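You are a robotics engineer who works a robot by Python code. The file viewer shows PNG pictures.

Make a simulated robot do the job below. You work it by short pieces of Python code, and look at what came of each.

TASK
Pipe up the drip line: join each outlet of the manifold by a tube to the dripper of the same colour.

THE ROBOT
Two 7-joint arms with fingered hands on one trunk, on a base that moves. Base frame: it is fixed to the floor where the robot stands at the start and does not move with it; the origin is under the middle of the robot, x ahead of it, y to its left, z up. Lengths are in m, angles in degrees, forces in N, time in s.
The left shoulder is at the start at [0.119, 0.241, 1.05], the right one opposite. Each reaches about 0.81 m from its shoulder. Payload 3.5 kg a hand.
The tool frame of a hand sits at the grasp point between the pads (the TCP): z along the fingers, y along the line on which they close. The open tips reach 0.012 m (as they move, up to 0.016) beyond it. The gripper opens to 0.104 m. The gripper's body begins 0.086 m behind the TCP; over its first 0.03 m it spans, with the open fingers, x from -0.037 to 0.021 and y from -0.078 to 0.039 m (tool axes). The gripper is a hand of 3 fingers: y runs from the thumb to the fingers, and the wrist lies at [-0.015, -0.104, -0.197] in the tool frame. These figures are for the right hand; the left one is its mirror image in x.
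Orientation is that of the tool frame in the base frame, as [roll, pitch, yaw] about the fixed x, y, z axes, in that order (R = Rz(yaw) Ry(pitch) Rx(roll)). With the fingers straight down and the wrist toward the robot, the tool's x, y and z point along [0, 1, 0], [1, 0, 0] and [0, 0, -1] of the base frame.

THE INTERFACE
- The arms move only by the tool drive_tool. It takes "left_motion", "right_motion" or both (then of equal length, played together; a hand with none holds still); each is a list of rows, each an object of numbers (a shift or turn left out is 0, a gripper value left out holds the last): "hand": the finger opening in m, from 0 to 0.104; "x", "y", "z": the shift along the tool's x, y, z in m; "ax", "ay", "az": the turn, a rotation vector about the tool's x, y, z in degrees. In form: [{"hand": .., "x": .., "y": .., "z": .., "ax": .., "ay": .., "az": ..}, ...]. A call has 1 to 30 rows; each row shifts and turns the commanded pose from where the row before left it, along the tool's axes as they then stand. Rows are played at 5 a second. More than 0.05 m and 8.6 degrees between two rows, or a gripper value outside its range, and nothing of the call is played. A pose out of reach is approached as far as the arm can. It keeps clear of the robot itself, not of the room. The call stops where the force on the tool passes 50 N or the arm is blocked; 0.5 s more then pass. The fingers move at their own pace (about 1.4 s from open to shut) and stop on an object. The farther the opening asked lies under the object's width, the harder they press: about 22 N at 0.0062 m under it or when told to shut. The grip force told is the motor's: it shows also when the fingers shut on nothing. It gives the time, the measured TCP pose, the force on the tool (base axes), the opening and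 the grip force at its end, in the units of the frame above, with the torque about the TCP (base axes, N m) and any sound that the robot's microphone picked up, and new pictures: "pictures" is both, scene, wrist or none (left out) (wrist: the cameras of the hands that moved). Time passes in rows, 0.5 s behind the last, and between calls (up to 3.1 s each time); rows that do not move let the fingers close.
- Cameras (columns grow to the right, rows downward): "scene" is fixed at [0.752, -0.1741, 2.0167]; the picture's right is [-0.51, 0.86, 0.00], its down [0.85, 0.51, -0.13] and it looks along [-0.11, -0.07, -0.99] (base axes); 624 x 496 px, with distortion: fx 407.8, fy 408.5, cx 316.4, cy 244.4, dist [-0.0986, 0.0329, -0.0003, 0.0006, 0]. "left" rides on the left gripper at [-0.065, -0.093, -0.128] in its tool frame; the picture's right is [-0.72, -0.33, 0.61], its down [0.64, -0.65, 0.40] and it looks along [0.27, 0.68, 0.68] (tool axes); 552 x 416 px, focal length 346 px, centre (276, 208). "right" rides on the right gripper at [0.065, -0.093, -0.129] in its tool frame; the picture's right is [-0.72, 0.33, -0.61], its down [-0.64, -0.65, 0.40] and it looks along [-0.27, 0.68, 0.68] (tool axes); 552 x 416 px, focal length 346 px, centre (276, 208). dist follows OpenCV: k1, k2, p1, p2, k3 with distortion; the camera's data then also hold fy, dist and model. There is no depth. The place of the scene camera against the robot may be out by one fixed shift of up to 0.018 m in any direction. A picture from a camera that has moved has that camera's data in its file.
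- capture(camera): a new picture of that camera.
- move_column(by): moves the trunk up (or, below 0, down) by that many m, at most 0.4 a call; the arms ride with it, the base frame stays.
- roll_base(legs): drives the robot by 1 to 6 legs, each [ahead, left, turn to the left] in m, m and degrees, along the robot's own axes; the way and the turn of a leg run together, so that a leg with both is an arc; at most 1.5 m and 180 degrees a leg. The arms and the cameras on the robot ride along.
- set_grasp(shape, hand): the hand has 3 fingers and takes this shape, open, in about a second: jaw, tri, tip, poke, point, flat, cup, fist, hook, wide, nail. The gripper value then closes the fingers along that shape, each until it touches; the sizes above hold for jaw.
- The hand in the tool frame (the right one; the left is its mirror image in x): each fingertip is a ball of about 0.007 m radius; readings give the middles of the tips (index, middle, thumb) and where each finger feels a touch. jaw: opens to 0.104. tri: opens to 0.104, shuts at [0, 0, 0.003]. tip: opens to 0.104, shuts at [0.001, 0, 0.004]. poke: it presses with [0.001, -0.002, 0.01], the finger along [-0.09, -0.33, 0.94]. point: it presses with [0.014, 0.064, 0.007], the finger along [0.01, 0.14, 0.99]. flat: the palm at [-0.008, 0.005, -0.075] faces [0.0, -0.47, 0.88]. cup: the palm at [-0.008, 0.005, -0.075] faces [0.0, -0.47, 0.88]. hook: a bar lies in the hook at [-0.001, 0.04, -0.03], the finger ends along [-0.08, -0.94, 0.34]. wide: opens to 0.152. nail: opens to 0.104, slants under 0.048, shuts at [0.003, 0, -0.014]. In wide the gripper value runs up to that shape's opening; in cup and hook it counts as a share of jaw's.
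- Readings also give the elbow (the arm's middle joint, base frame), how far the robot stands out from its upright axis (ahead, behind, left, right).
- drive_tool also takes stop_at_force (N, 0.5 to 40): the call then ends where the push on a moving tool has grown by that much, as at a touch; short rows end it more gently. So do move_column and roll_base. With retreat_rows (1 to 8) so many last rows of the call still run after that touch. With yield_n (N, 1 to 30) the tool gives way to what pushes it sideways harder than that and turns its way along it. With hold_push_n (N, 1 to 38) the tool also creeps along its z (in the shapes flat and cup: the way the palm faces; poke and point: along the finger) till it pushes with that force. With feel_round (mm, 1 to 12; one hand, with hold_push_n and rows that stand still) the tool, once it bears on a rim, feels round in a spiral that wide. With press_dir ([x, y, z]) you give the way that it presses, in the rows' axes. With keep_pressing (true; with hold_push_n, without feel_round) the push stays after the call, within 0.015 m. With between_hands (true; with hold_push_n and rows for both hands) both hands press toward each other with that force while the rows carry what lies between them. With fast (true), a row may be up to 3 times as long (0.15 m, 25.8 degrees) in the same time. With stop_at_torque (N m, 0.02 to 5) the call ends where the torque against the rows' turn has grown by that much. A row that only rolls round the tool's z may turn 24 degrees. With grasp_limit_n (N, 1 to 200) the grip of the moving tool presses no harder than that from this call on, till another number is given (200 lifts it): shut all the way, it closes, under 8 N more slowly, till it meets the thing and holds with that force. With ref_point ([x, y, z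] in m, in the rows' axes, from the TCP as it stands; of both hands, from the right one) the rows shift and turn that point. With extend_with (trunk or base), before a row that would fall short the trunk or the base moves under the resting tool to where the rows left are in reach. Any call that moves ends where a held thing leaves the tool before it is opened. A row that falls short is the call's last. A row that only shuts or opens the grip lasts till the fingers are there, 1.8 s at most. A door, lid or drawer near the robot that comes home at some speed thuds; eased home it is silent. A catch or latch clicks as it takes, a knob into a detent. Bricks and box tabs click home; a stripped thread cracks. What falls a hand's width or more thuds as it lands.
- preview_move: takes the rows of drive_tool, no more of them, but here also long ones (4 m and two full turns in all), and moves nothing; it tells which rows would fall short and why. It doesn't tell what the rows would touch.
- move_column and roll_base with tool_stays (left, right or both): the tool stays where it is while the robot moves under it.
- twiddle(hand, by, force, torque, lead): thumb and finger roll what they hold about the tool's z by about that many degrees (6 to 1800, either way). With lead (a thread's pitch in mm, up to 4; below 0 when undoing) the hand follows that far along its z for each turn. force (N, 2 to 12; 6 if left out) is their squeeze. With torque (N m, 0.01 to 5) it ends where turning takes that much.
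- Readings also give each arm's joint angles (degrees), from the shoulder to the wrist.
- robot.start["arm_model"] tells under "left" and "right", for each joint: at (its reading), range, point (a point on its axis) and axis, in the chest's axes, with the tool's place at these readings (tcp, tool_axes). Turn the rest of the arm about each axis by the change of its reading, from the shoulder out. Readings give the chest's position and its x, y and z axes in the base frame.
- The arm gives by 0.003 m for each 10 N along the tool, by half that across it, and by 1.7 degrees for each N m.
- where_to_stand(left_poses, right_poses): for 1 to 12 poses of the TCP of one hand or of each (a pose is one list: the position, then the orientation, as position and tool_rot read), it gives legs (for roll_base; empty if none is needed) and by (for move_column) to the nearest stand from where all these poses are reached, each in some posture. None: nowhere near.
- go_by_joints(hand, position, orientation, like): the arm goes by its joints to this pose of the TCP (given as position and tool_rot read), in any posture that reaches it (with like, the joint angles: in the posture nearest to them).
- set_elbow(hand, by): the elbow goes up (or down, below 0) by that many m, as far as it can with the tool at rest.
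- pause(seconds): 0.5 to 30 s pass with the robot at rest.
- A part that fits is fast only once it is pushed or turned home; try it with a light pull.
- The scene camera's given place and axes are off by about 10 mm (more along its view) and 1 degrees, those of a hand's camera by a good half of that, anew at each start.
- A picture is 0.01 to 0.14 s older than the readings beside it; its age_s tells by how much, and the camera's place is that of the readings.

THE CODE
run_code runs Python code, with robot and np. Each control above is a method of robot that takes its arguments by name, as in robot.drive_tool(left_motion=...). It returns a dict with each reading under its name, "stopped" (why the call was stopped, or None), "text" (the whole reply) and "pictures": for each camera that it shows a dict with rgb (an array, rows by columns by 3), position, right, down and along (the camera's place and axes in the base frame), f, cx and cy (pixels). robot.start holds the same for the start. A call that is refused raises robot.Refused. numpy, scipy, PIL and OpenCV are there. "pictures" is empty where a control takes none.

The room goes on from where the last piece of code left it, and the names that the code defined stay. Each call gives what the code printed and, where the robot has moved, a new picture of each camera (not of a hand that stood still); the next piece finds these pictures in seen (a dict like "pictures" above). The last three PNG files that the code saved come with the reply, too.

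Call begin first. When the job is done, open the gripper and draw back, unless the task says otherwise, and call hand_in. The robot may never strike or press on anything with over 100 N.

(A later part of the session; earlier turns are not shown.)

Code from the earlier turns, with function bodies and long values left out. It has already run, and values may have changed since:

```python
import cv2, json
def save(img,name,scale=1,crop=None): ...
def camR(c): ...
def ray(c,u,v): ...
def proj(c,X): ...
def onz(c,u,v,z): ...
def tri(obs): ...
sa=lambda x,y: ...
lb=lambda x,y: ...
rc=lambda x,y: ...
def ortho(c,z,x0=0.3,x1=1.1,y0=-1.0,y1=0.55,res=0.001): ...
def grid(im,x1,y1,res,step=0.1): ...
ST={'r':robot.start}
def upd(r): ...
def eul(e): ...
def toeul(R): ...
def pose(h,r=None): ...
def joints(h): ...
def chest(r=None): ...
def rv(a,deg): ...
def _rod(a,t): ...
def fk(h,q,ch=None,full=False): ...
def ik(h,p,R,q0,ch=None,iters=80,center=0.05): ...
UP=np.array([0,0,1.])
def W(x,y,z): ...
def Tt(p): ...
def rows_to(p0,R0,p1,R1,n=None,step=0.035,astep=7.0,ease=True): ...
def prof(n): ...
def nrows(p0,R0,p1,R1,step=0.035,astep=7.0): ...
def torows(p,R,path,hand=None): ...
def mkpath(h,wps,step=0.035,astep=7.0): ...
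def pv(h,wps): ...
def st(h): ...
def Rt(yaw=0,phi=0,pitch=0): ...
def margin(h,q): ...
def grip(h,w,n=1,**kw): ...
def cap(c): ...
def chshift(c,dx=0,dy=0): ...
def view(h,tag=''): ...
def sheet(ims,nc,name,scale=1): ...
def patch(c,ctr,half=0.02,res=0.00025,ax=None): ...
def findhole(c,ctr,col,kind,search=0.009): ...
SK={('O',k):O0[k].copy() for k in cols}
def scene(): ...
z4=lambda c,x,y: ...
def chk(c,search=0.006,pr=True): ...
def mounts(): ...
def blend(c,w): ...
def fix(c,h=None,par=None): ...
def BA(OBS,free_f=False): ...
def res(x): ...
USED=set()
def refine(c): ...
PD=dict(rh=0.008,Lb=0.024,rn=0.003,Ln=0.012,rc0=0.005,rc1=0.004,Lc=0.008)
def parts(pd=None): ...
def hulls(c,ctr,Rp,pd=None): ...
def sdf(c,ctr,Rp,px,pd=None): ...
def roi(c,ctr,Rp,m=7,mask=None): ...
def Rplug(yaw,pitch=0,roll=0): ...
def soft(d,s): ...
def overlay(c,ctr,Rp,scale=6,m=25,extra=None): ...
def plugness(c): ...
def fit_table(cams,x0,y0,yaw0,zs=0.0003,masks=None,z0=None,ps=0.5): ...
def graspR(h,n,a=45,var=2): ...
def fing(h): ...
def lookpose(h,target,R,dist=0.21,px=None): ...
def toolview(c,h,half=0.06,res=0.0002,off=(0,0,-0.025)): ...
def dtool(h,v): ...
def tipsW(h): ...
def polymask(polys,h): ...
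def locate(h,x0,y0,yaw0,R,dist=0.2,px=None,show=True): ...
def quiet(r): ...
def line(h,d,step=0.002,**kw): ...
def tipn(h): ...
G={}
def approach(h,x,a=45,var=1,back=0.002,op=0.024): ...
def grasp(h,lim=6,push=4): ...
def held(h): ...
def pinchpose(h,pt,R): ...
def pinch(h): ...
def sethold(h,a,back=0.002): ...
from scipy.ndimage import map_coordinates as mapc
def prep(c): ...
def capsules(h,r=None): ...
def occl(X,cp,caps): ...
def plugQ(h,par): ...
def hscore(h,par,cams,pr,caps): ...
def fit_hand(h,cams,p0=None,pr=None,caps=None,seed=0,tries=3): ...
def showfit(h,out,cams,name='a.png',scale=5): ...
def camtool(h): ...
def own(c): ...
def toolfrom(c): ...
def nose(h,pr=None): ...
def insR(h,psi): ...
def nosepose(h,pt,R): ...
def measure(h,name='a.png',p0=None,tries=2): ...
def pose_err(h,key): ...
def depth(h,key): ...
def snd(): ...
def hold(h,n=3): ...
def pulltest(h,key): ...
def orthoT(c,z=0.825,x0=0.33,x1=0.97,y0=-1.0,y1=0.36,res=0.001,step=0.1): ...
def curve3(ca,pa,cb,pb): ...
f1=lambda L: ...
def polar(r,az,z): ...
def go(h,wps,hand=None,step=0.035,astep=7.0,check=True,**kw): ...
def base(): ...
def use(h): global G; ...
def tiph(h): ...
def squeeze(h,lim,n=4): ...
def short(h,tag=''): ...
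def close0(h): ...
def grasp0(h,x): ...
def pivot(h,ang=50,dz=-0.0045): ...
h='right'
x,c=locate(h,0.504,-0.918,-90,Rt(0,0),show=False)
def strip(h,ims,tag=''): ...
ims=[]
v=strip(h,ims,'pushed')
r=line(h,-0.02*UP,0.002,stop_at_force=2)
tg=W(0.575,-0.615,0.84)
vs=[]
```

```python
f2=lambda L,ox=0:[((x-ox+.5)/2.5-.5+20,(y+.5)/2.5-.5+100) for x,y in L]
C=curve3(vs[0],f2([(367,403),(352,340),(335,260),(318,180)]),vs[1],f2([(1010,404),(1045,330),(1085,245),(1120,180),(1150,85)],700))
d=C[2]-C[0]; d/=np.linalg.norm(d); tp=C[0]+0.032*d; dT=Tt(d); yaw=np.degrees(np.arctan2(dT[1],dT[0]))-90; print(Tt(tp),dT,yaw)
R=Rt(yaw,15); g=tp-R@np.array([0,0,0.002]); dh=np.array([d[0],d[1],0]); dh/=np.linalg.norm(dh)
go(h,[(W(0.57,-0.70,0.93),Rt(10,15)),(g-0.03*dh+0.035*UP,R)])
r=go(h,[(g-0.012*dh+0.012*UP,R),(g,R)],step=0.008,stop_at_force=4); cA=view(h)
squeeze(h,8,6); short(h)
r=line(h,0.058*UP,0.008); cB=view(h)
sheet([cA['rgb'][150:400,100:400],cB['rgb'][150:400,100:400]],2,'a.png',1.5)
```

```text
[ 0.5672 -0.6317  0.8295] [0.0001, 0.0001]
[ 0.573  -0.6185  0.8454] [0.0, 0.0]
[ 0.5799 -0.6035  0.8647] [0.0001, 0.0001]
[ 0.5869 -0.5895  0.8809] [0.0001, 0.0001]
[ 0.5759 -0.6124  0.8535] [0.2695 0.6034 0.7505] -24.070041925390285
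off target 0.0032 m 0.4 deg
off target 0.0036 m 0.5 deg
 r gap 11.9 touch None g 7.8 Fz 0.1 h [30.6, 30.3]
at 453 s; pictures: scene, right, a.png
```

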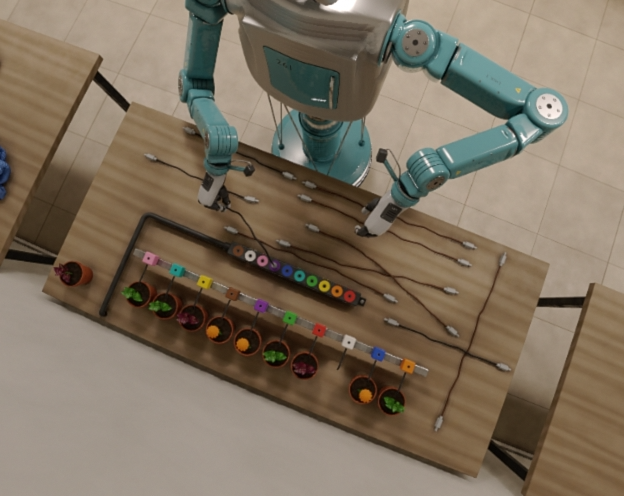

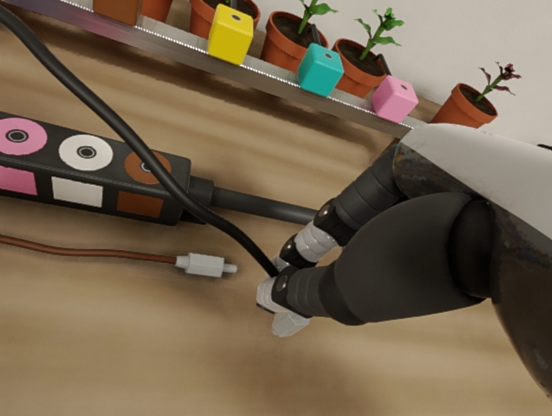

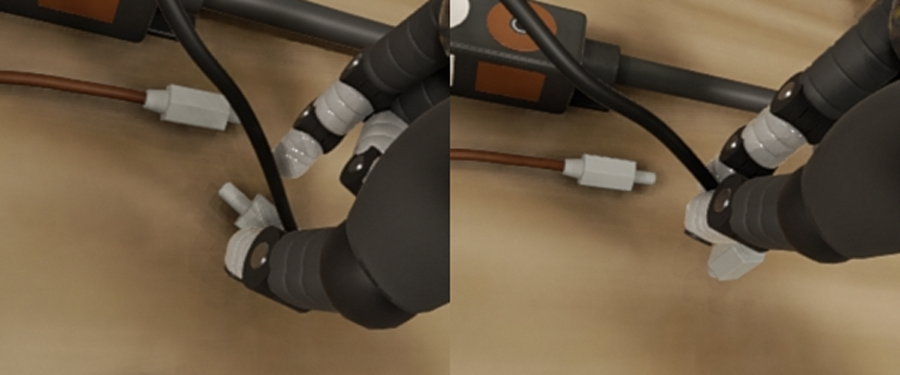

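```python
r=go(h,[(polar(0.245,68,0.905),None)],step=0.01); 
r=go(h,[(polar(0.262,68,0.895),None)],step=0.005,stop_at_force=3); short(h)
r=go(h,[(polar(0.262,68,0.887),None),(polar(0.243,68,0.881),None),(polar(0.228,68,0.865),None),(polar(0.224,68,0.851),None)],step=0.005,stop_at_force=4); short(h)
grip(h,0.03,3); p,R=pose(h)
go(h,[(p+0.035*UP+(polar(0.24,68,0)-polar(0.21,68,0)),None),(W(0.56,-0.76,0.95),Rt(10,10))])
upd(robot.set_grasp(shape='nail',hand=h)); grip(h,0.024,2)
x,c=locate(h,0.575,-0.668,-105,Rt(10,10))
```

```text
r gap 11.9 touch None g 7.7 Fz 0.2 h [70.8, 70.4]
 r gap 12.2 touch None g 8.2 Fz 0.1 h [27.2, 28.1]
plug [  0.5791  -0.6799   0.827  -99.9359   0.0588   1.7631] err 0.0025
at 469 s; pictures: scene, right, a.png
```

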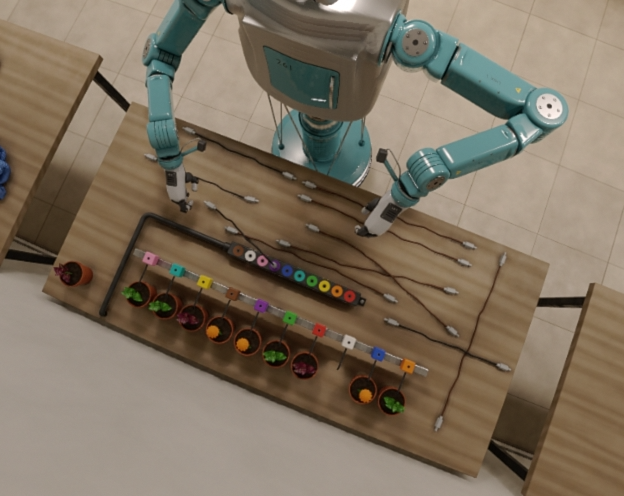

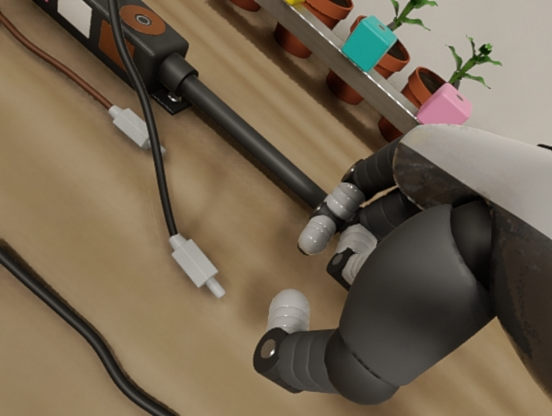

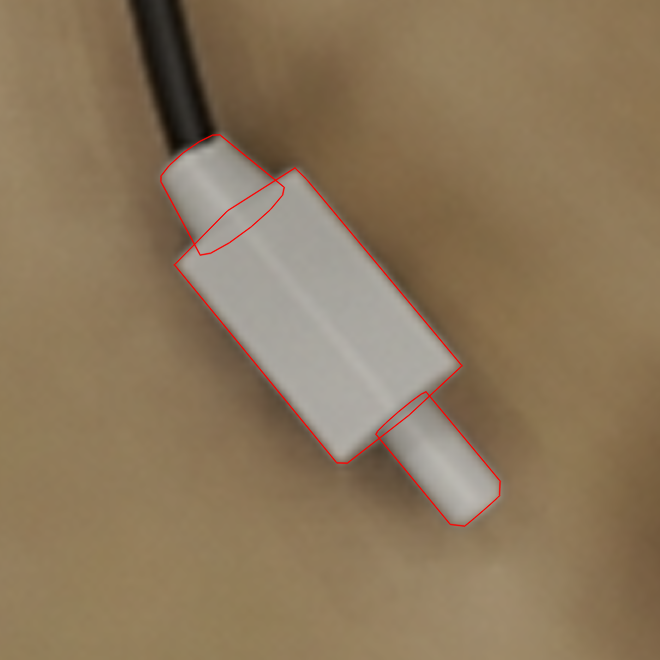

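```python
def pick(h,x,a=48,back=0.002,lift=0.012):
    use(h); G['ims']=[]
    if not approach(h,x,a=a,back=back): return False
    g=G['g']; c=refine(fix(view(h))); G['ims'].append(overlay(c,G['ctr'],G['Rp'],3))
    pt,_=toolfrom(c); dd=g-pt; dd[2]=0; line(h,dd-0.002*UP,0.003)
    r=line(h,-0.018*UP,0.002,stop_at_force=3); short(h,'down')
    if not r['stopped'] or max(tiph(h))>12.5: print('bad touch'); return False
    return close1(h,a,back,lift)
def close1(h,a=48,back=0.002,lift=0.012):
    upd(robot.drive_tool(**{h+'_motion':[{'hand':0.0}]+[{}]*5},grasp_limit_n=5,hold_push_n=6,press_dir=dtool(h,-UP))); squeeze(h,9,4); short(h,'shut')
    r=line(h,lift*UP,0.003)
    if r['stopped']: print(r['stopped']); return False
    for lim in (12,16,22): r=squeeze(h,lim,4)
    short(h,'firm')
    if r.get(h+'_touch') is None: return False
    G['par']=np.array([back,-0.0005,-0.003,a-3,0,-10]); v,im=measure(h,None,G['par'],tries=1); G['ims'].append(cv2.resize(im,(330,330)))
    return True
ok=pick('right',x); print(ok); sheet(G['ims'],2,'a.png')
```

```text
elbow z 0.9766
down r gap 39.9 touch [None, None, [7.9, -15.0, -8.8]] g 0.1 Fz 1.8 h [9.2, 9.2]
shut r gap 26.4 touch [[2.1, 7.2, -9.2], None, [2.1, -8.4, -9.8]] g 8.7 Fz 6.1 h [8.4, 10.4]
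firm r gap 24.4 touch [[1.0, 5.0, -10.7], None, [2.6, -10.1, -10.6]] g 9.3 Fz -1.7 h [17.9, 18.0]
14.0 [ 4.  -0.1 -3.5] [ 43.8  -5.2 -10.1]
True
at 484 s; pictures: scene, right, a.png
```

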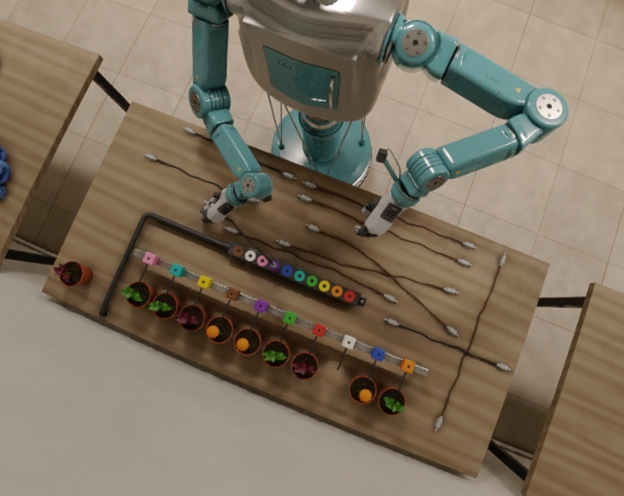

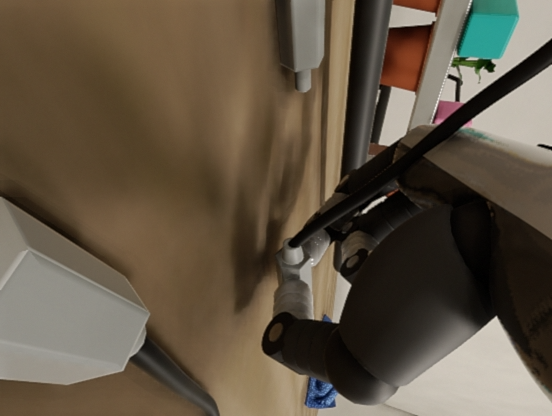

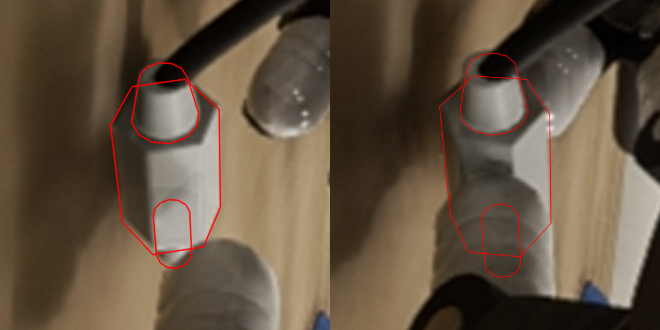

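```python
h='right'; key=('D','purple'); R=insR(h,-25)
wps=[pinchpose(h,W(0.585,-0.655,0.875),Rt(-12,-45)),pinchpose(h,W(0.60,-0.61,0.93),Rt(-12,-25)),pinchpose(h,W(0.63,-0.58,0.98),Rt(-15,20)),nosepose(h,SK[key]+W(-0.07,-0.10,0.05),R),nosepose(h,SK[key]+0.035*UP,R)]
print(pv(h,wps+[nosepose(h,SK[key]-0.012*UP,R)])['text'][:80])
r=go(h,wps,step=0.02,astep=5); short(h)
if not r['stopped']: v,im=measure(h,None,G['par']); save(im,'a.png',0.7)
```

```text
every row is in reach
right fingertips at the last pose, as now bent (base frame
off target 0.0038 m 0.3 deg
 r gap 24.5 touch [[0.2, 5.1, -9.9], None, [0.1, -8.8, -9.6]] g 9.9 Fz 0.2 h [169.9, 168.6]
13.6 [ 2.5  0.9 -3.9] [ 43.3  -6.3 -16.2]
13.5 [ 1.9  0.5 -3.9] [ 42.1  -7.1 -11.5]
at 492 s; pictures: scene, right, a.png
```

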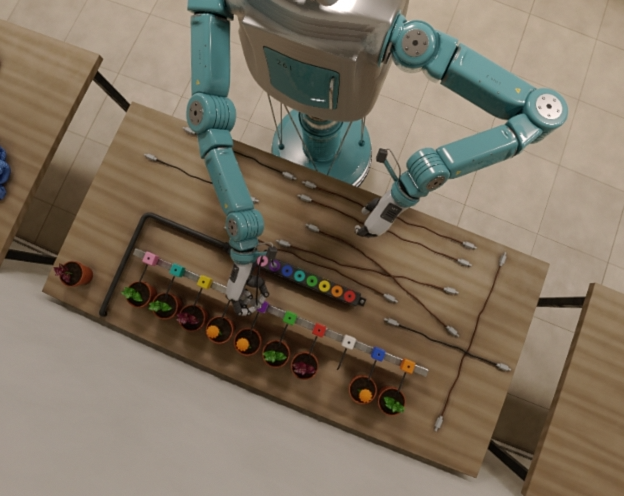

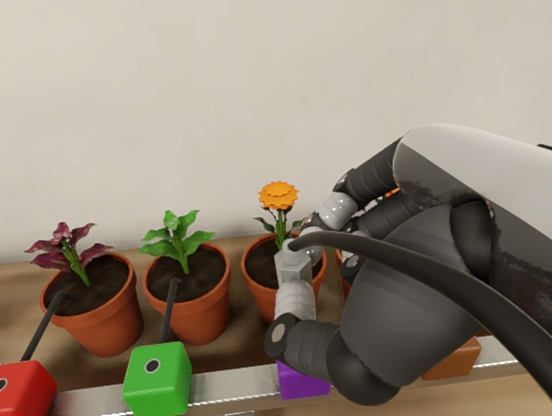

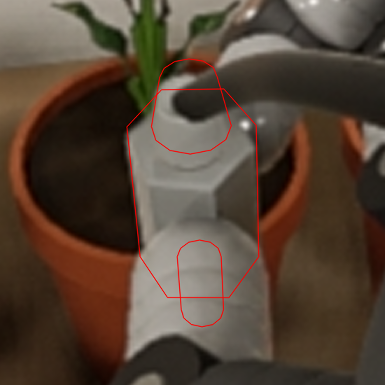

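```python
import inspect
def hscore(h,par,cams,pr,caps):
    t,Q=plugQ(h,par); N=len(t); hb=PD['Lb']/2; rh=PD['rh']; tot=np.zeros(N)
    V=np.array([[0,rh*np.cos(k*np.pi/3),rh*np.sin(k*np.pi/3)] for k in range(7)]); Fn=(V[:6]+V[1:]); Fn/=np.linalg.norm(Fn,axis=1)[:,None]; ex=np.array([1.,0,0])
    for c in cams:
        prep(c); cp=pr[1].T@(c['position']-pr[0]); Rc=pr[1].T@camR(c)
        cl=np.einsum('nij,ni->nj',Q,cp-t); fv=(cl@Fn.T)>rh*0.866; vf=cl[:,0]>hb; vr=cl[:,0]<-hb
        rad=cl.copy(); rad[:,0]=0; rad/=np.linalg.norm(rad,axis=1)[:,None]; sd=np.cross(ex,rad)
        P_=[];D_=[];W_=[]
        def add(p,d,w): P_.append(np.broadcast_to(p,(N,3))); D_.append(np.broadcast_to(d,(N,3))); W_.append(np.broadcast_to(w,(N,)).astype(float))
        for k in range(6):
            for x in np.linspace(-hb,hb,11)[1:-1]: add(V[k]+ex*x,ex,(fv[:,k]|fv[:,k-1])*1.0)
            for u in (0.15,0.38,0.62,0.85):
                q=V[k]*(1-u)+V[k+1]*u; hid=(~fv[:,k])&(np.abs(sd@q)<0.0045)
                add(q+ex*hb,V[k+1]-V[k],fv[:,k]|vf); add(q-ex*hb,V[k+1]-V[k],(fv[:,k]|vr)&~hid)
        tn=np.abs(cl[:,0])/np.linalg.norm(cl[:,1:],axis=1)
        for sg in (-1,1):
            for x in np.linspace(0.002,0.0105,6): add(sg*sd*PD['rn']+ex*(hb+x),ex,1.5*(vf|(x>0.007*tn)))
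            for u in (0.2,0.5,0.8): add(sg*sd*(PD['rc0']*(1-u)+PD['rc1']*u)-ex*(hb+u*PD['Lc']),-ex*PD['Lc']+sg*sd*(PD['rc1']-PD['rc0']),0.7*(vr|(u*PD['Lc']>0.004*tn)))
        for sg in (-0.4,0,0.4):
            add(sd*sg*0.003+ex*(hb+PD['Ln'])+np.where(vf,-1,1)[:,None]*rad*0.0021,sd,1.5)
        for th in np.radians([-50,-25,0,25,50]):
            e=rad*np.cos(th)+sd*np.sin(th); d=sd*np.cos(th)-rad*np.sin(th)
            add(-ex*hb+e*PD['rc0'],d,0.8*vr); add(-ex*(hb+PD['Lc'])+e*PD['rc1'],d,0.4*vr); add(-ex*(hb+PD['Lc'])+e*0.0023,d,0.8*vr)
        ne=len(P_)
        for x in np.linspace(-hb+.001,hb-.001,6):
            for sg in (-0.0062,0,0.0062): add(sd*sg+ex*x,ex,1.0)
        ng=len(P_)
        add(-ex*(hb+PD['Lc'])+0*sd,ex,3.0)
        Pm=np.stack(P_,1); Dm=np.stack(D_,1); Wm=np.stack(W_,1)
        X=t[:,None]+np.einsum('nij,nkj->nki',Q,Pm); Dd=np.einsum('nij,nkj->nki',Q,Dm); Dd/=np.linalg.norm(Dd,axis=-1,keepdims=True)
        vis=~occl(X,cp,caps[:3])
        def pj(X):
            q=(X-cp)@Rc; return np.stack([c['cx']+c['f']*q[...,0]/q[...,2],c['cy']+c['f']*q[...,1]/q[...,2]],-1)
        uv=pj(X); du=pj(X+Dd*0.0005)-uv; du/=np.linalg.norm(du,axis=-1,keepdims=True)+1e-9
        S_=lambda im,sl: mapc(im,[uv[:,sl,1],uv[:,sl,0]],order=1,mode='nearest')
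        e=slice(0,ne); gx,gy,sx,sy=[S_(im,e) for im in c['_g']]
        gn=np.hypot(-gx*du[:,e,1]+gy*du[:,e,0],1.5*(-sx*du[:,e,1]+sy*du[:,e,0])); gt=np.hypot(gx*du[:,e,0]+gy*du[:,e,1],1.5*(sx*du[:,e,0]+sy*du[:,e,1]))
        g=np.maximum(gn-gt,0); sc=g/(g+0.03)-0.2
        tot+=(sc*Wm[:,e]*vis[:,e]).sum(1)
        tot-=0.7*((1-S_(c['_grey'],slice(ne,ng)))*vis[:,ne:ng]).sum(1)
        tot-=(S_(c['_grey'],slice(ng,None))*Wm[:,ng:]*vis[:,ng:]).sum(1)
    return tot
def fit_hand(h,cams,p0=None,pr=None,caps=None,seed=0,tries=3):
    p0=np.array([0.002,-0.0005,-0.003,43,0,-10] if p0 is None else p0,float); p0[1]=-0.0005; p0[4]=0
    sg=np.array([.002,.0008,.0015,6,3,12]); pr=pr or pose(h); caps=caps or capsules(h)
    rng=np.random.default_rng(seed); out=[]
    for tr in range(tries):
        m=p0.copy(); C=np.diag(sg**2)
        for it in range(15):
            Xs=rng.multivariate_normal(m,C,500 if it<3 else 150); s=hscore(h,Xs,cams,pr,caps)-0.5*(((Xs-p0)/sg)**2).sum(1)
            el=Xs[np.argsort(-s)[:20]]; C=0.7*((el-m).T@(el-m)/len(el) if it<7 else np.cov(el.T))+0.3*C; m=el.mean(0)
        out.append((s.max(),m))
    out.sort(key=lambda o:-o[0])
    return out
def wire(c,ctr,Rp,scale=6,hw=35):
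    cc=proj(c,ctr); M=np.array([[scale,0,-(cc[0]-hw)*scale],[0,scale,-(cc[1]-hw)*scale]],float)
    im=cv2.warpAffine(c['rgb'],M,(2*hw*scale,2*hw*scale),flags=cv2.INTER_CUBIC); Pp=parts()
    pj=lambda A: np.round((proj(c,ctr+np.atleast_2d(A)@Rp.T).reshape(-1,2)@M[:,:2].T+M[:,2])).astype(int)
    for q in pj(Pp[0]): cv2.circle(im,tuple(int(a) for a in q),2,(255,0,0),-1)
    for q in pj(Pp[2]): cv2.circle(im,tuple(int(a) for a in q),1,(255,255,0),-1)
    for q in pj([[0.024,0,0]]): cv2.drawMarker(im,tuple(int(a) for a in q),(0,255,0),0,8,1)
    return im
def measure(h,name='a.png',p0=None,tries=2):
    v=view(h,'hand'); c=own(v); out=fit_hand(h,[c],p0=p0,tries=tries); showfit(h,out,[c],None); im=wire(c,*held(h))
    if name: save(im,name)
    return v,im
v,im=measure(h,None,G['par'],3); save(im,'a.png',1.5)
```

```text
24.3 [ 2.1 -0.4 -4. ] [46.6  2.2 -9.3]
24.3 [ 2.2 -0.3 -4. ] [46.7  2.2 -9.4]
24.3 [ 2.2 -0.3 -4. ] [46.7  2.2 -9.5]
at 493 s; pictures: a.png
```

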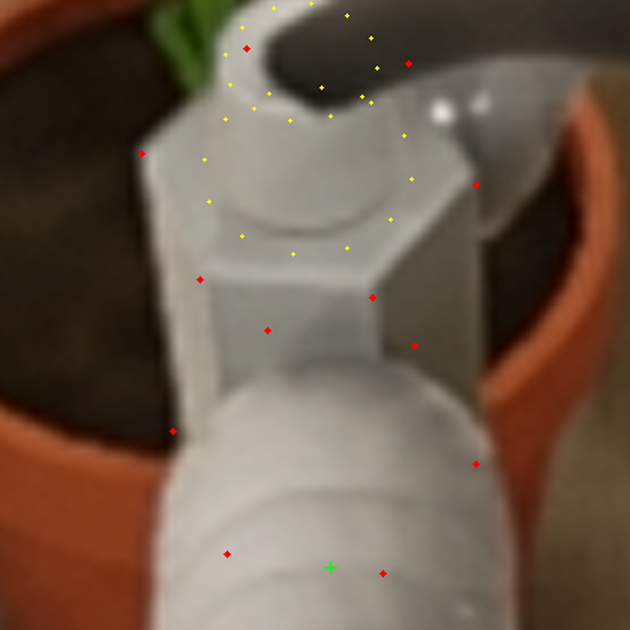

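```python
PD['rc0']=0.0044
def align(h,key,psi,hgt=0.011):
    R=insR(h,psi); go(h,[nosepose(h,SK[key]+hgt*UP,R)],step=0.01,stop_at_force=6)
    e,c,pr=pose_err(h,key); G['e']=e
    return e
def probe(h,key):
    e=G['e']; d=-e.copy(); d[2]=0
    line(h,d-0.002*UP,0.002)
    r=line(h,-(e[2]-0.002+0.012)*UP,0.0015,stop_at_force=4); dp=depth(h,key); print('probe',r['stopped'] is not None,dp,Tt(r[h+'_wrist_force']).round(1),snd())
    return dp[2]
def push(h,key,dp):
    snapped=False
    r=line(h,-(0.012+dp/1000+0.009)*UP,0.001,stop_at_force=14); dp=depth(h,key); print('push',r['stopped'] is not None,dp,Tt(r[h+'_wrist_force']).round(1),snd()); short(h)
    return 'snap' in str(snd())
align(h,key,-25); dp=probe(h,key)
if dp<-2.5: ok=push(h,key,dp); print(ok)
v,im=measure(h,'a.png',G['par'],1); print(depth(h,key))
```

```text
nose-socket mm [ 1.3 -0.3 11.7] by reading [ 1.2  0.5 11.9] axis [-0.001 -0.002 -1.   ] holes 1
probe True [-1.6 -2.9 -2.2] [-0.8 -0.4  0.1] []
26.8 [-0.5 -0.2 -4.4] [48.6  0.4  2.1]
[-1.5 -1.6  0.6]
at 499 s; pictures: scene, right, a.png
```

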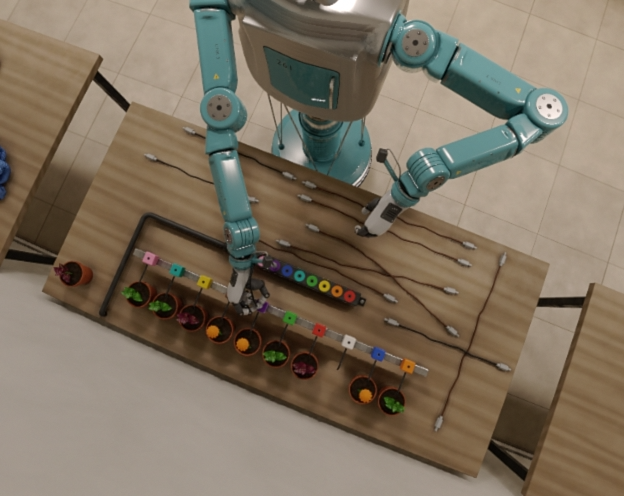

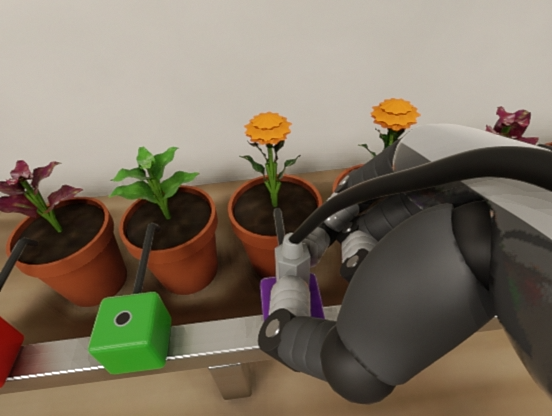

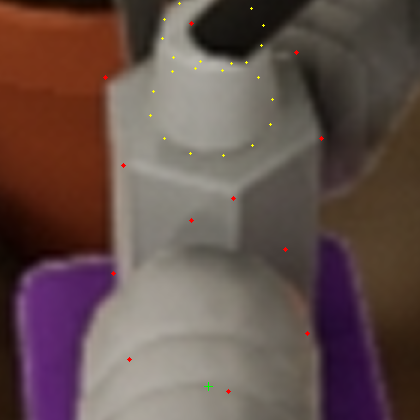

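```python
line(h,0.004*UP,0.002)
v,im=measure(h,None,G['par'],2)
for i in range(3):
    e,c,pr=pose_err(h,key); G['e']=e
    if np.linalg.norm(e[:2])<0.0007: break
    d=-e.copy(); d[2]=0; line(h,d,0.002)
t,Q=G['inhand']; sheet([im,wire(c,pr[0]+pr[1]@t,pr[1]@Q)],2,'a.png')
r=line(h,-(e[2]+0.008)*UP,0.001,stop_at_force=3); print(r['stopped'],depth(h,key),Tt(r[h+'_wrist_force'])); e,c,pr=pose_err(h,key)
```

```text
25.9 [-0.  -0.8 -4.3] [46.7  1.2 -7.4]
25.8 [-0.5 -0.6 -4.4] [47.6  3.7 -7.1]
nose-socket mm [-1.9 -0.9  3.7] by reading [-2.  -1.3  3.4] axis [-0.015  0.005 -1.   ] holes 1
nose-socket mm [-0.4 -0.2  4.2] by reading [ 0.3 -1.   3.4] axis [-0.016  0.007 -1.   ] holes 1
stopped in row 9 (right hand): the force on the tool changed by as much as was asked; the commanded pose now lies on the row's line, as far along as the tool got [-0.1 -0.5 -0.5] [ 0.084  -0.1138  0.5   ]
nose-socket mm [-1.2 -0.4 -0.1] by reading [-0.1 -0.5 -0.5] axis [-0.01   0.008 -1.   ] holes 1
at 507 s; pictures: scene, a.png
```

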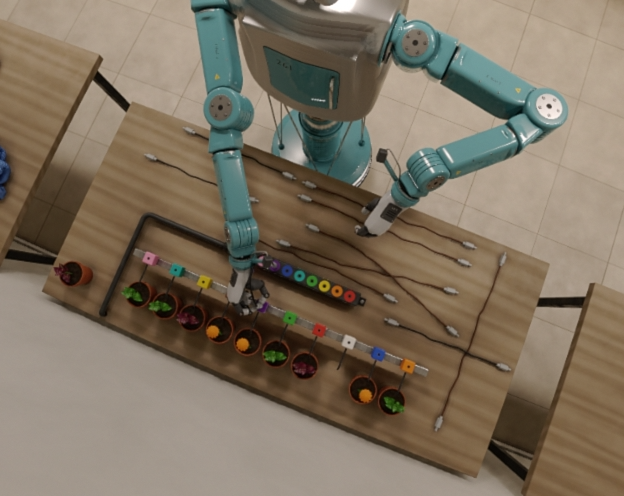

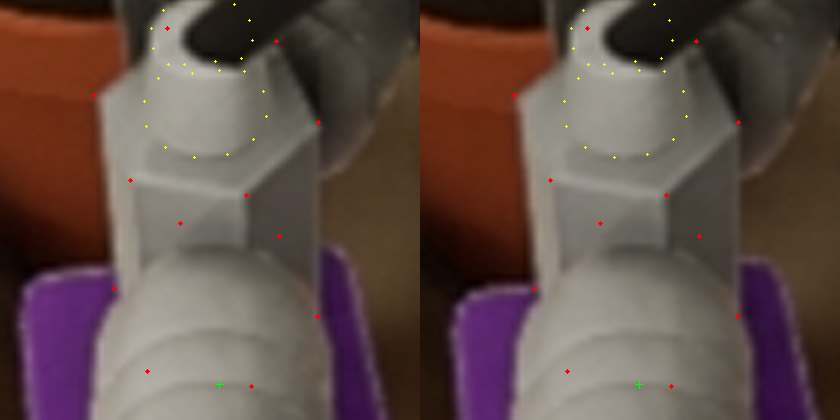

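```python
upd(robot.set_grasp(shape='nail',hand='left')); grip('left',0.024,2)
line(h,0.003*UP,0.002)
p,R=lookpose('left',SK[key]+0.01*UP,Rt(-5,-50),0.27,(410,220)); print(Tt(p))
go('left',[(p+W(-0.08,0.05,0.05),R),(p,R)]); upd(robot.pause(seconds=0.5)); st('left')
cL=refine(fix(view('left'))); print(cL.get('nref'))
e,c,pr=pose_err(h,key); t,Q=G['inhand']
save(overlay(cL,pr[0]+pr[1]@t,pr[1]@Q,7,extra=[SK[key]]),'a.png')
```

```text
[ 0.7565 -0.2852  0.9556]
left T [ 0.7575 -0.2859  0.9547] rot [-179.7, 49.9, 93.8] F [-0.7, 0.1, 0.2] w 0.0247 g 0.1 q [72.7, 30.0, -56.0, 32.3, 117.7, -55.0, -11.9]
2
nose-socket mm [-1.4 -1.   2.6] by reading [-1.4 -1.2  2.8] axis [-0.011  0.009 -1.   ] holes 1
at 515 s; pictures: scene, left, a.png
```

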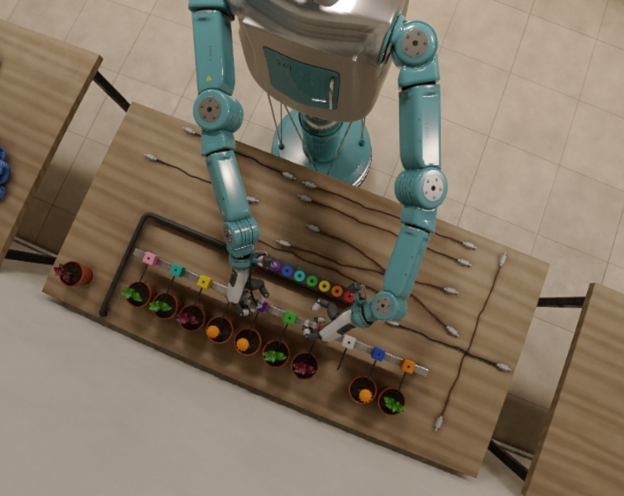

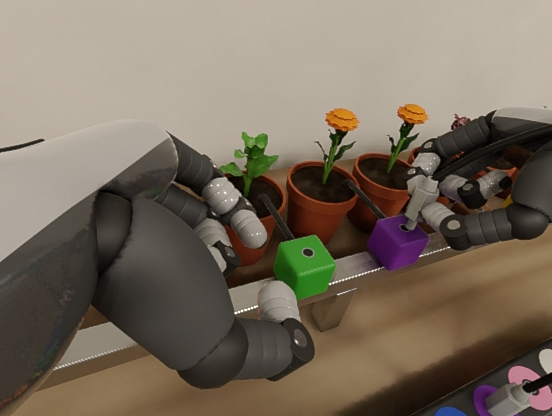

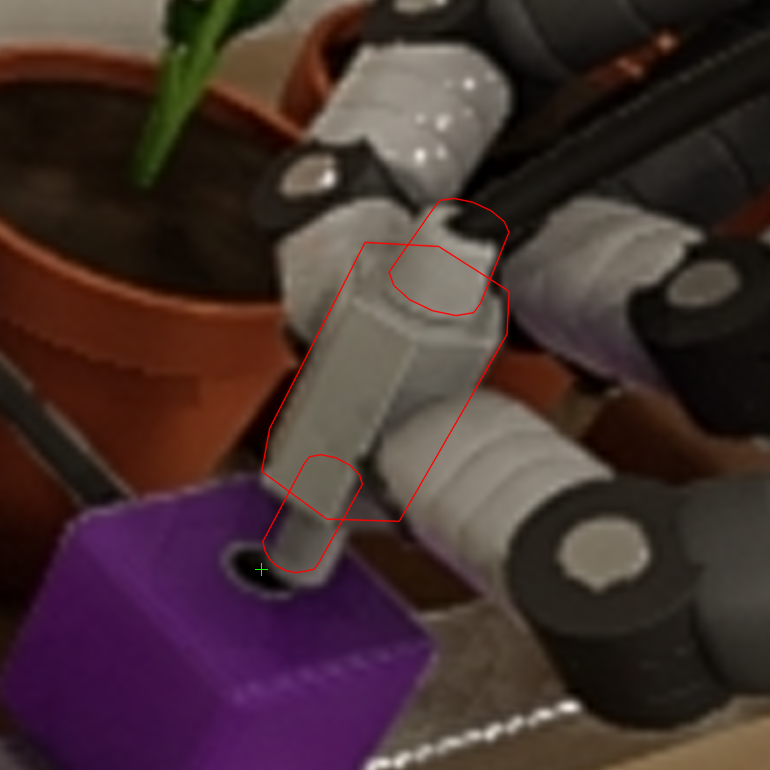

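```python
def fit2(h,cO,p0=None,tries=2):
    v=view(h,'ins'); c=refine(fix(v)); pr=toolfrom(c)
    out=fit_hand(h,[c,cO],p0=p0,pr=pr,tries=tries); showfit(h,out,[c],None); t,Q=G['inhand']
    N,n=nose(h,pr); return N,n,[overlay(cc,pr[0]+pr[1]@t,pr[1]@Q,4,extra=[SK[key]]) for cc in (c,cO)]
N,n,ims=fit2(h,cL,G['par']); e=N-SK[key]; print(Tt(e)*1000,Tt(n))
d=-e.copy(); d[2]=0; line(h,d,0.002)
cL=refine(fix(view('left'))); N,n,ims2=fit2(h,cL,G['par'],1); e=N-SK[key]; print(Tt(e)*1000,Tt(n))
sheet(ims+ims2[1:],3,'a.png')
```

```text
67.3 [ 0.8 -0.8 -4.1] [45.4 -3.1 -3. ]
67.0 [ 0.7 -0.8 -4. ] [45.3 -2.5 -3.3]
[-3.3894 -0.8737  1.9033] [-0.0884  0.0208 -0.9959]
71.5 [ 1.3 -0.2 -4.1] [45.  -1.  -2.5]
[-1.1122 -1.9546  0.5172] [-0.0589 -0.0012 -0.9983]
at 523 s; pictures: scene, a.png
```

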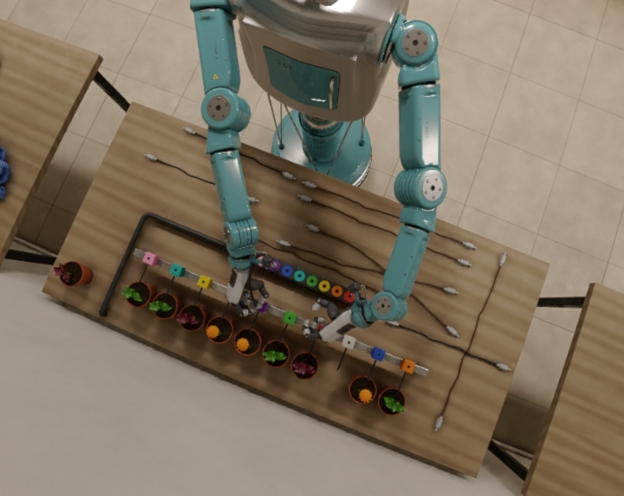

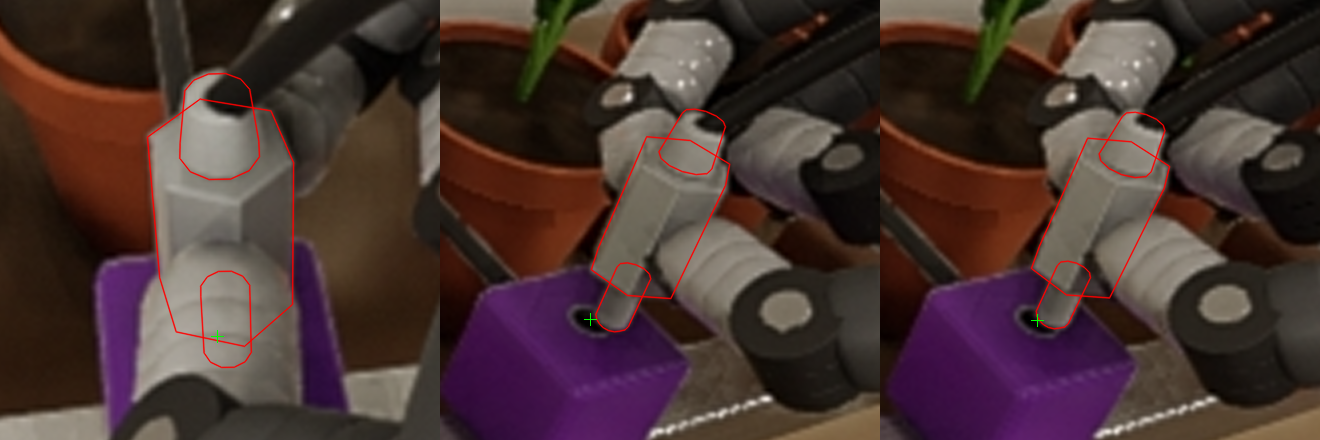

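```python
line(h,W(0.0018,0.0012,0),0.002)
cL0=refine(fix(view('left')))
r=line(h,-0.008*UP,0.001,stop_at_force=3); print(r['stopped'],depth(h,key))
cL1=refine(fix(view('left')))
r=upd(robot.drive_tool(right_motion=[{}]*5,hold_push_n=12,press_dir=dtool(h,-UP),feel_round=4)); print([l for l in r['text'].split('\n') if not l.startswith(('left','right_','right j','chest','robot','trunk','stands'))]); print(depth(h,key)); short(h)
cL2=refine(fix(view('left')))
def crop(c,X,hw=40,scale=5):
    u,v=proj(c,X); M=np.array([[scale,0,-(u-hw)*scale],[0,scale,-(v-hw)*scale]],float); return cv2.warpAffine(c['rgb'],M,(2*hw*scale,2*hw*scale),flags=cv2.INTER_CUBIC)
sheet([crop(c,SK[key]+0.012*UP) for c in (cL0,cL1,cL2)],3,'a.png')
```

```text
stopped in row 5 (right hand): the force on the tool changed by as much as was asked; the commanded pose now lies on the row's line, as far along as the tool got [-2.3 -1.8 -1. ]
['t: 537.6', 'right hand out of reach, approached as far as the arm can: row 3, 4, 5 (row 3: the arm is stretched; short by 0.0 m and 0.0 degrees)']
[-2.  -2.5 -4.7]
 r gap 22.4 touch [[0.6, 6.5, -8.8], None, [2.4, -9.1, -10.1]] g 22.3 Fz 2.1 h [126.4, 126.3]
at 538 s; pictures: scene, right, a.png
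```

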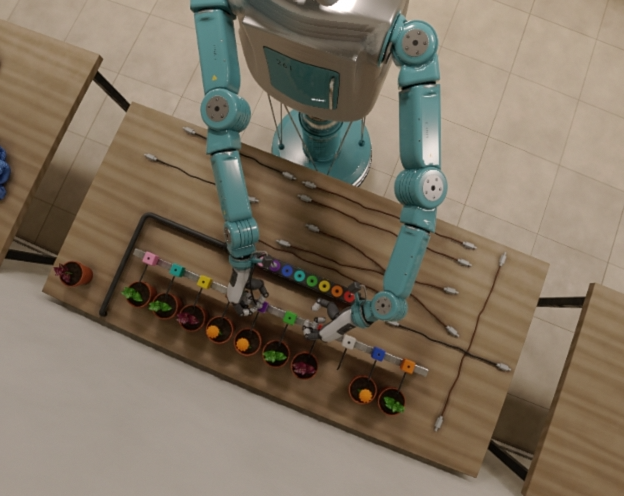

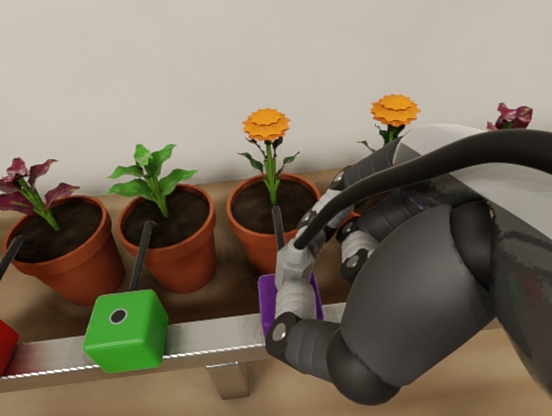

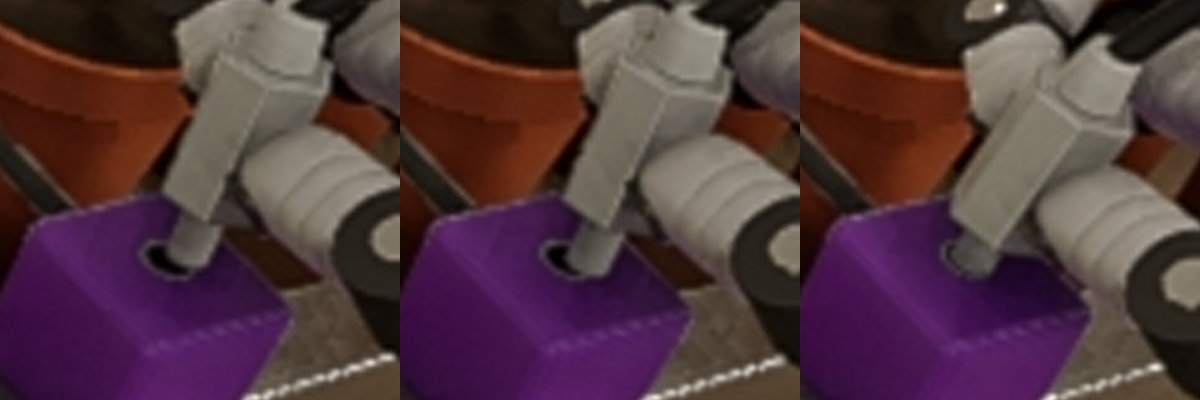

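```python
st('right'); print(base(),Tt(chest()[0]),Tt(ST['r']['right_elbow']))
N,n,ims=fit2(h,cL2,G['par']+[0,0,0,8,0,0],2); e=N-SK[key]; print(Tt(e)*1000,Tt(n))
print(pv(h,[(pose(h)[0]+W(0.01,0.01,-0.012),None)])['text'][:300])
sheet(ims,2,'a.png')
```

```text
right T [ 0.79   -0.4088  0.9334] rot [-177.4, -43.4, 72.0] F [-0.4, -0.6, 2.1] w 0.0074 g 22.3 q [79.6, -20.9, -82.2, 12.6, 45.3, -27.9, 93.5]
[ 0.0763 -0.5243 -0.15  ] [ 0.1189 -0.5239  1.2162] [ 0.4013 -0.6289  1.1396]
65.2 [ 0.6 -0.7 -3.6] [54.3  1.6 -7.7]
65.1 [ 0.6 -0.8 -3.6] [54.2  1.5 -7.9]
[-0.0951  0.4776 -3.2265] [ 0.051   0.1252 -0.9908]
right hand would fall short: row 1 (row 1: the arm is stretched; short by 0.019 m and 0.0 degrees; the last pose is in reach with the trunk moved by -0.15 m; with extend_with the robot looks for a place from which the rows are in reach)
right fingertips at the last pose, as now bent (base frame): [[
at 538 s; pictures: scene, a.png
```

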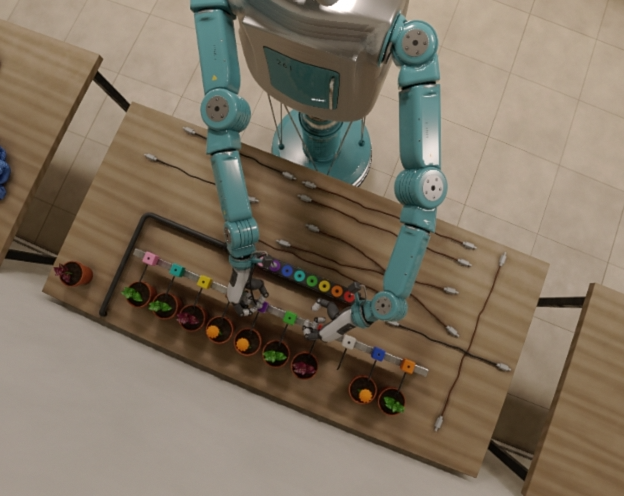

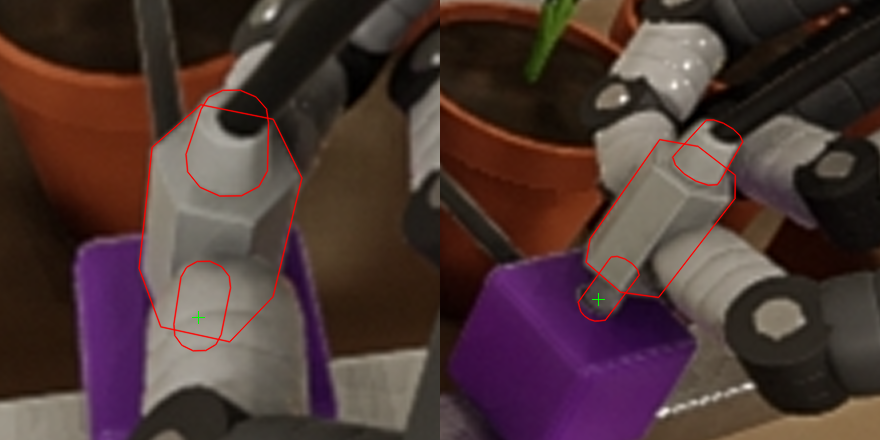

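```python
line(h,0.018*UP,0.003)
r=upd(robot.roll_base(legs=[[0.03,0.13,0]],tool_stays='both')); print(base()); st('right'); st('left'); short(h)
cL=refine(fix(view('left'))); N,n,ims=fit2(h,cL,G['par'],1); print(Tt(N-SK[key])*1000,Tt(n))
R=insR(h,-25); go(h,[nosepose(h,SK[key]+0.012*UP,R)],step=0.01); go(h,[nosepose(h,SK[key]+0.005*UP,R)],step=0.003,stop_at_force=4)
cL=refine(fix(view('left'))); N,n,ims=fit2(h,cL,G['par'],1); e=N-SK[key]; print(Tt(e)*1000,Tt(n)); st(h)
sheet(ims,2,'a.png')
```

```text
[ 0.1055 -0.3927 -0.25  ]
right T [ 0.7906 -0.4092  0.9505] rot [-177.2, -43.4, 71.7] F [0.2, 0.5, 0.8] w 0.0079 g 9.7 q [80.2, 18.8, -87.7, 71.3, 34.0, -42.7, 115.2]
left T [ 0.758  -0.2853  0.9547] rot [-179.8, 49.9, 93.5] F [-0.5, -0.3, 0.2] w 0.0247 g 0.0 q [69.7, 33.1, -68.2, 64.4, 103.1, -34.3, 20.1]
 r gap 23.3 touch [[0.8, 5.1, -11.2], None, [-0.3, -8.5, -11.4]] g 9.7 Fz 0.8 h [142.9, 143.6]
70.8 [ 1.5 -0.2 -3.1] [50.7 -1.7 -2.1]
[-0.4286 -0.5407 12.4273] [-0.0274  0.0937 -0.9952]
off target 0.0033 m 0.2 deg
69.6 [ 1.  -0.8 -2.9] [50.9 -2.1 -1.6]
[-1.6338 -1.0485  5.3424] [-0.0079  0.0089 -0.9999]
right T [ 0.7904 -0.4075  0.9434] rot [178.1, -39.4, 75.0] F [-0.4, 0.8, -0.2] w 0.0079 g 9.9 q [80.3, 17.3, -88.8, 71.3, 30.3, -46.3, 115.1]
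at 545 s; pictures: scene, right, a.png
```

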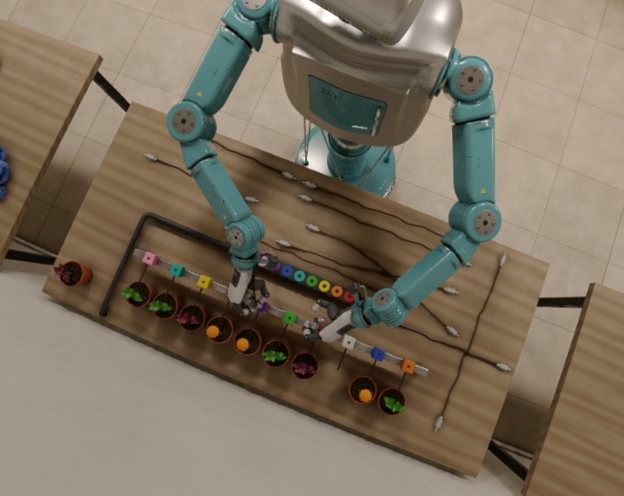

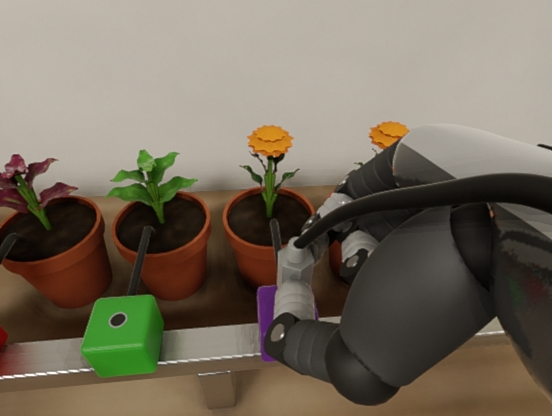

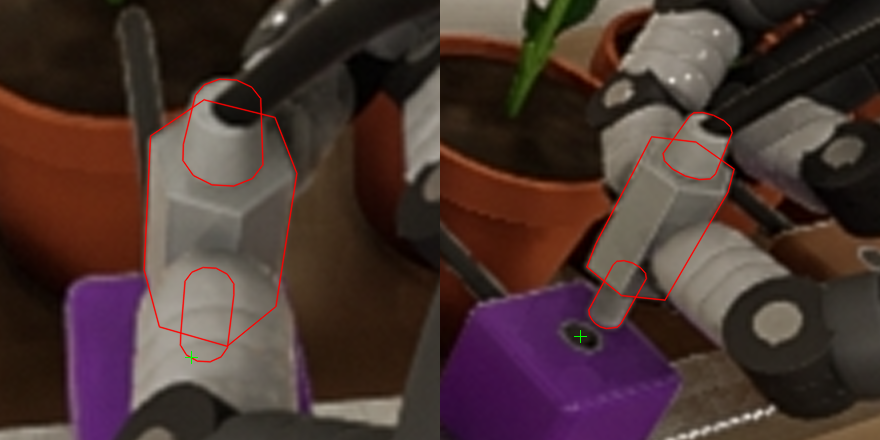

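```python
d=-e.copy(); d[2]=0; line(h,d,0.002)
cL=refine(fix(view('left'))); N,n,ims=fit2(h,cL,G['par'],1); e=N-SK[key]; print(Tt(e)*1000,Tt(n))
d=-e.copy(); d[2]=0
if np.linalg.norm(d)>0.0007: line(h,d,0.002)
r=line(h,-(e[2]+0.010)*UP,0.001,stop_at_force=4); dp=depth(h,key); print(r['stopped'],dp)
c1_=refine(fix(view('left'))); ok=False
if dp[2]<-2.8: ok=push(h,key,dp[2])
c2_=refine(fix(view('left')))
sheet([crop(c,SK[key]+0.012*UP,40,4) for c in (cL,c1_,c2_)],3,'a.png')
```

```text
70.9 [ 1.6 -0.2 -3. ] [50.5 -2.  -0.9]
[ 0.6812 -0.8073  5.0995] [-0.0074  0.001  -1.    ]
stopped in row 14 (right hand): the force on the tool changed by as much as was asked; the commanded pose now lies on the row's line, as far along as the tool got [-0.5 -0.8 -5.1]
push False [ -0.2  -0.6 -13.9] [-1.7 -2.1  8.8] [('heard', 'snap')]
 r gap 24.8 touch [[1.2, 4.8, -9.2], None, [1.0, -9.0, -8.9]] g 22.3 Fz 8.8 h [118.4, 117.4]
at 560 s; pictures: scene, right, a.png
```

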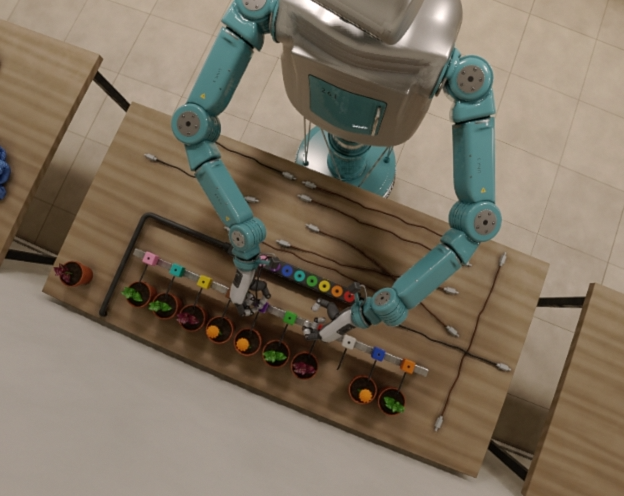

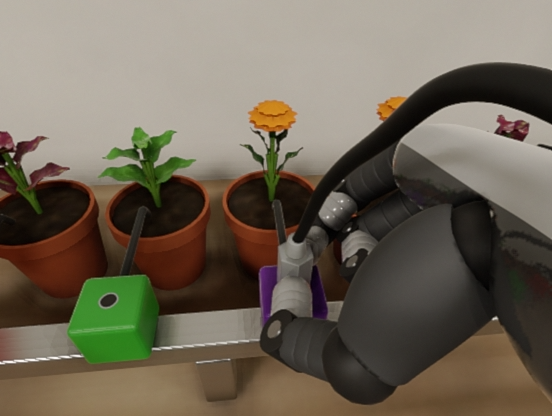

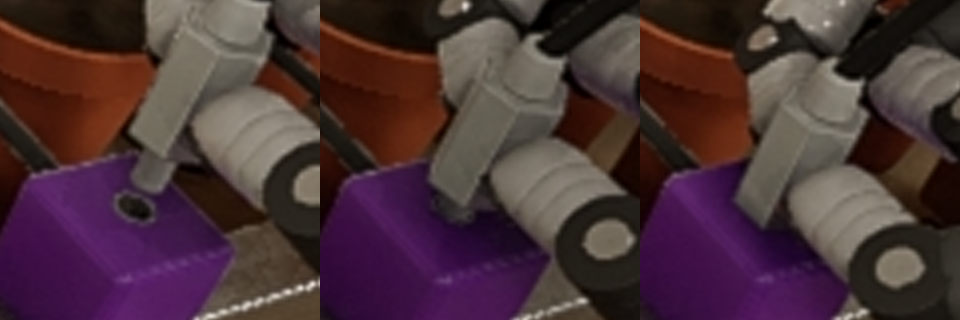

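```python
def udir(h):
    z=pose(h)[1][:,2].copy(); z[2]=0; return -z/np.linalg.norm(z)
def release(h,key,far=0.11,rise=0.02):
    grip(h,0.026,3); p,R=pose(h); u=udir(h); USED.add(key)
    r=go(h,[(p+0.025*u+0.018*UP,None),(p+far*u+(0.018+rise)*UP,None)],step=0.01,stop_at_force=3)
    return not r['stopped']
ok=pulltest(h,key); print(ok)
if ok:
    print(release(h,key)); cL=refine(fix(view('left')))
    save(cL['rgb'][60:416,250:552],'a.png',2)
```

```text
pull: F 2.8 -> -4.6 depth -13.5 -> -9.7 []
True
off target 0.0051 m 0.1 deg
True
at 576 s; pictures: scene, right, a.png
```

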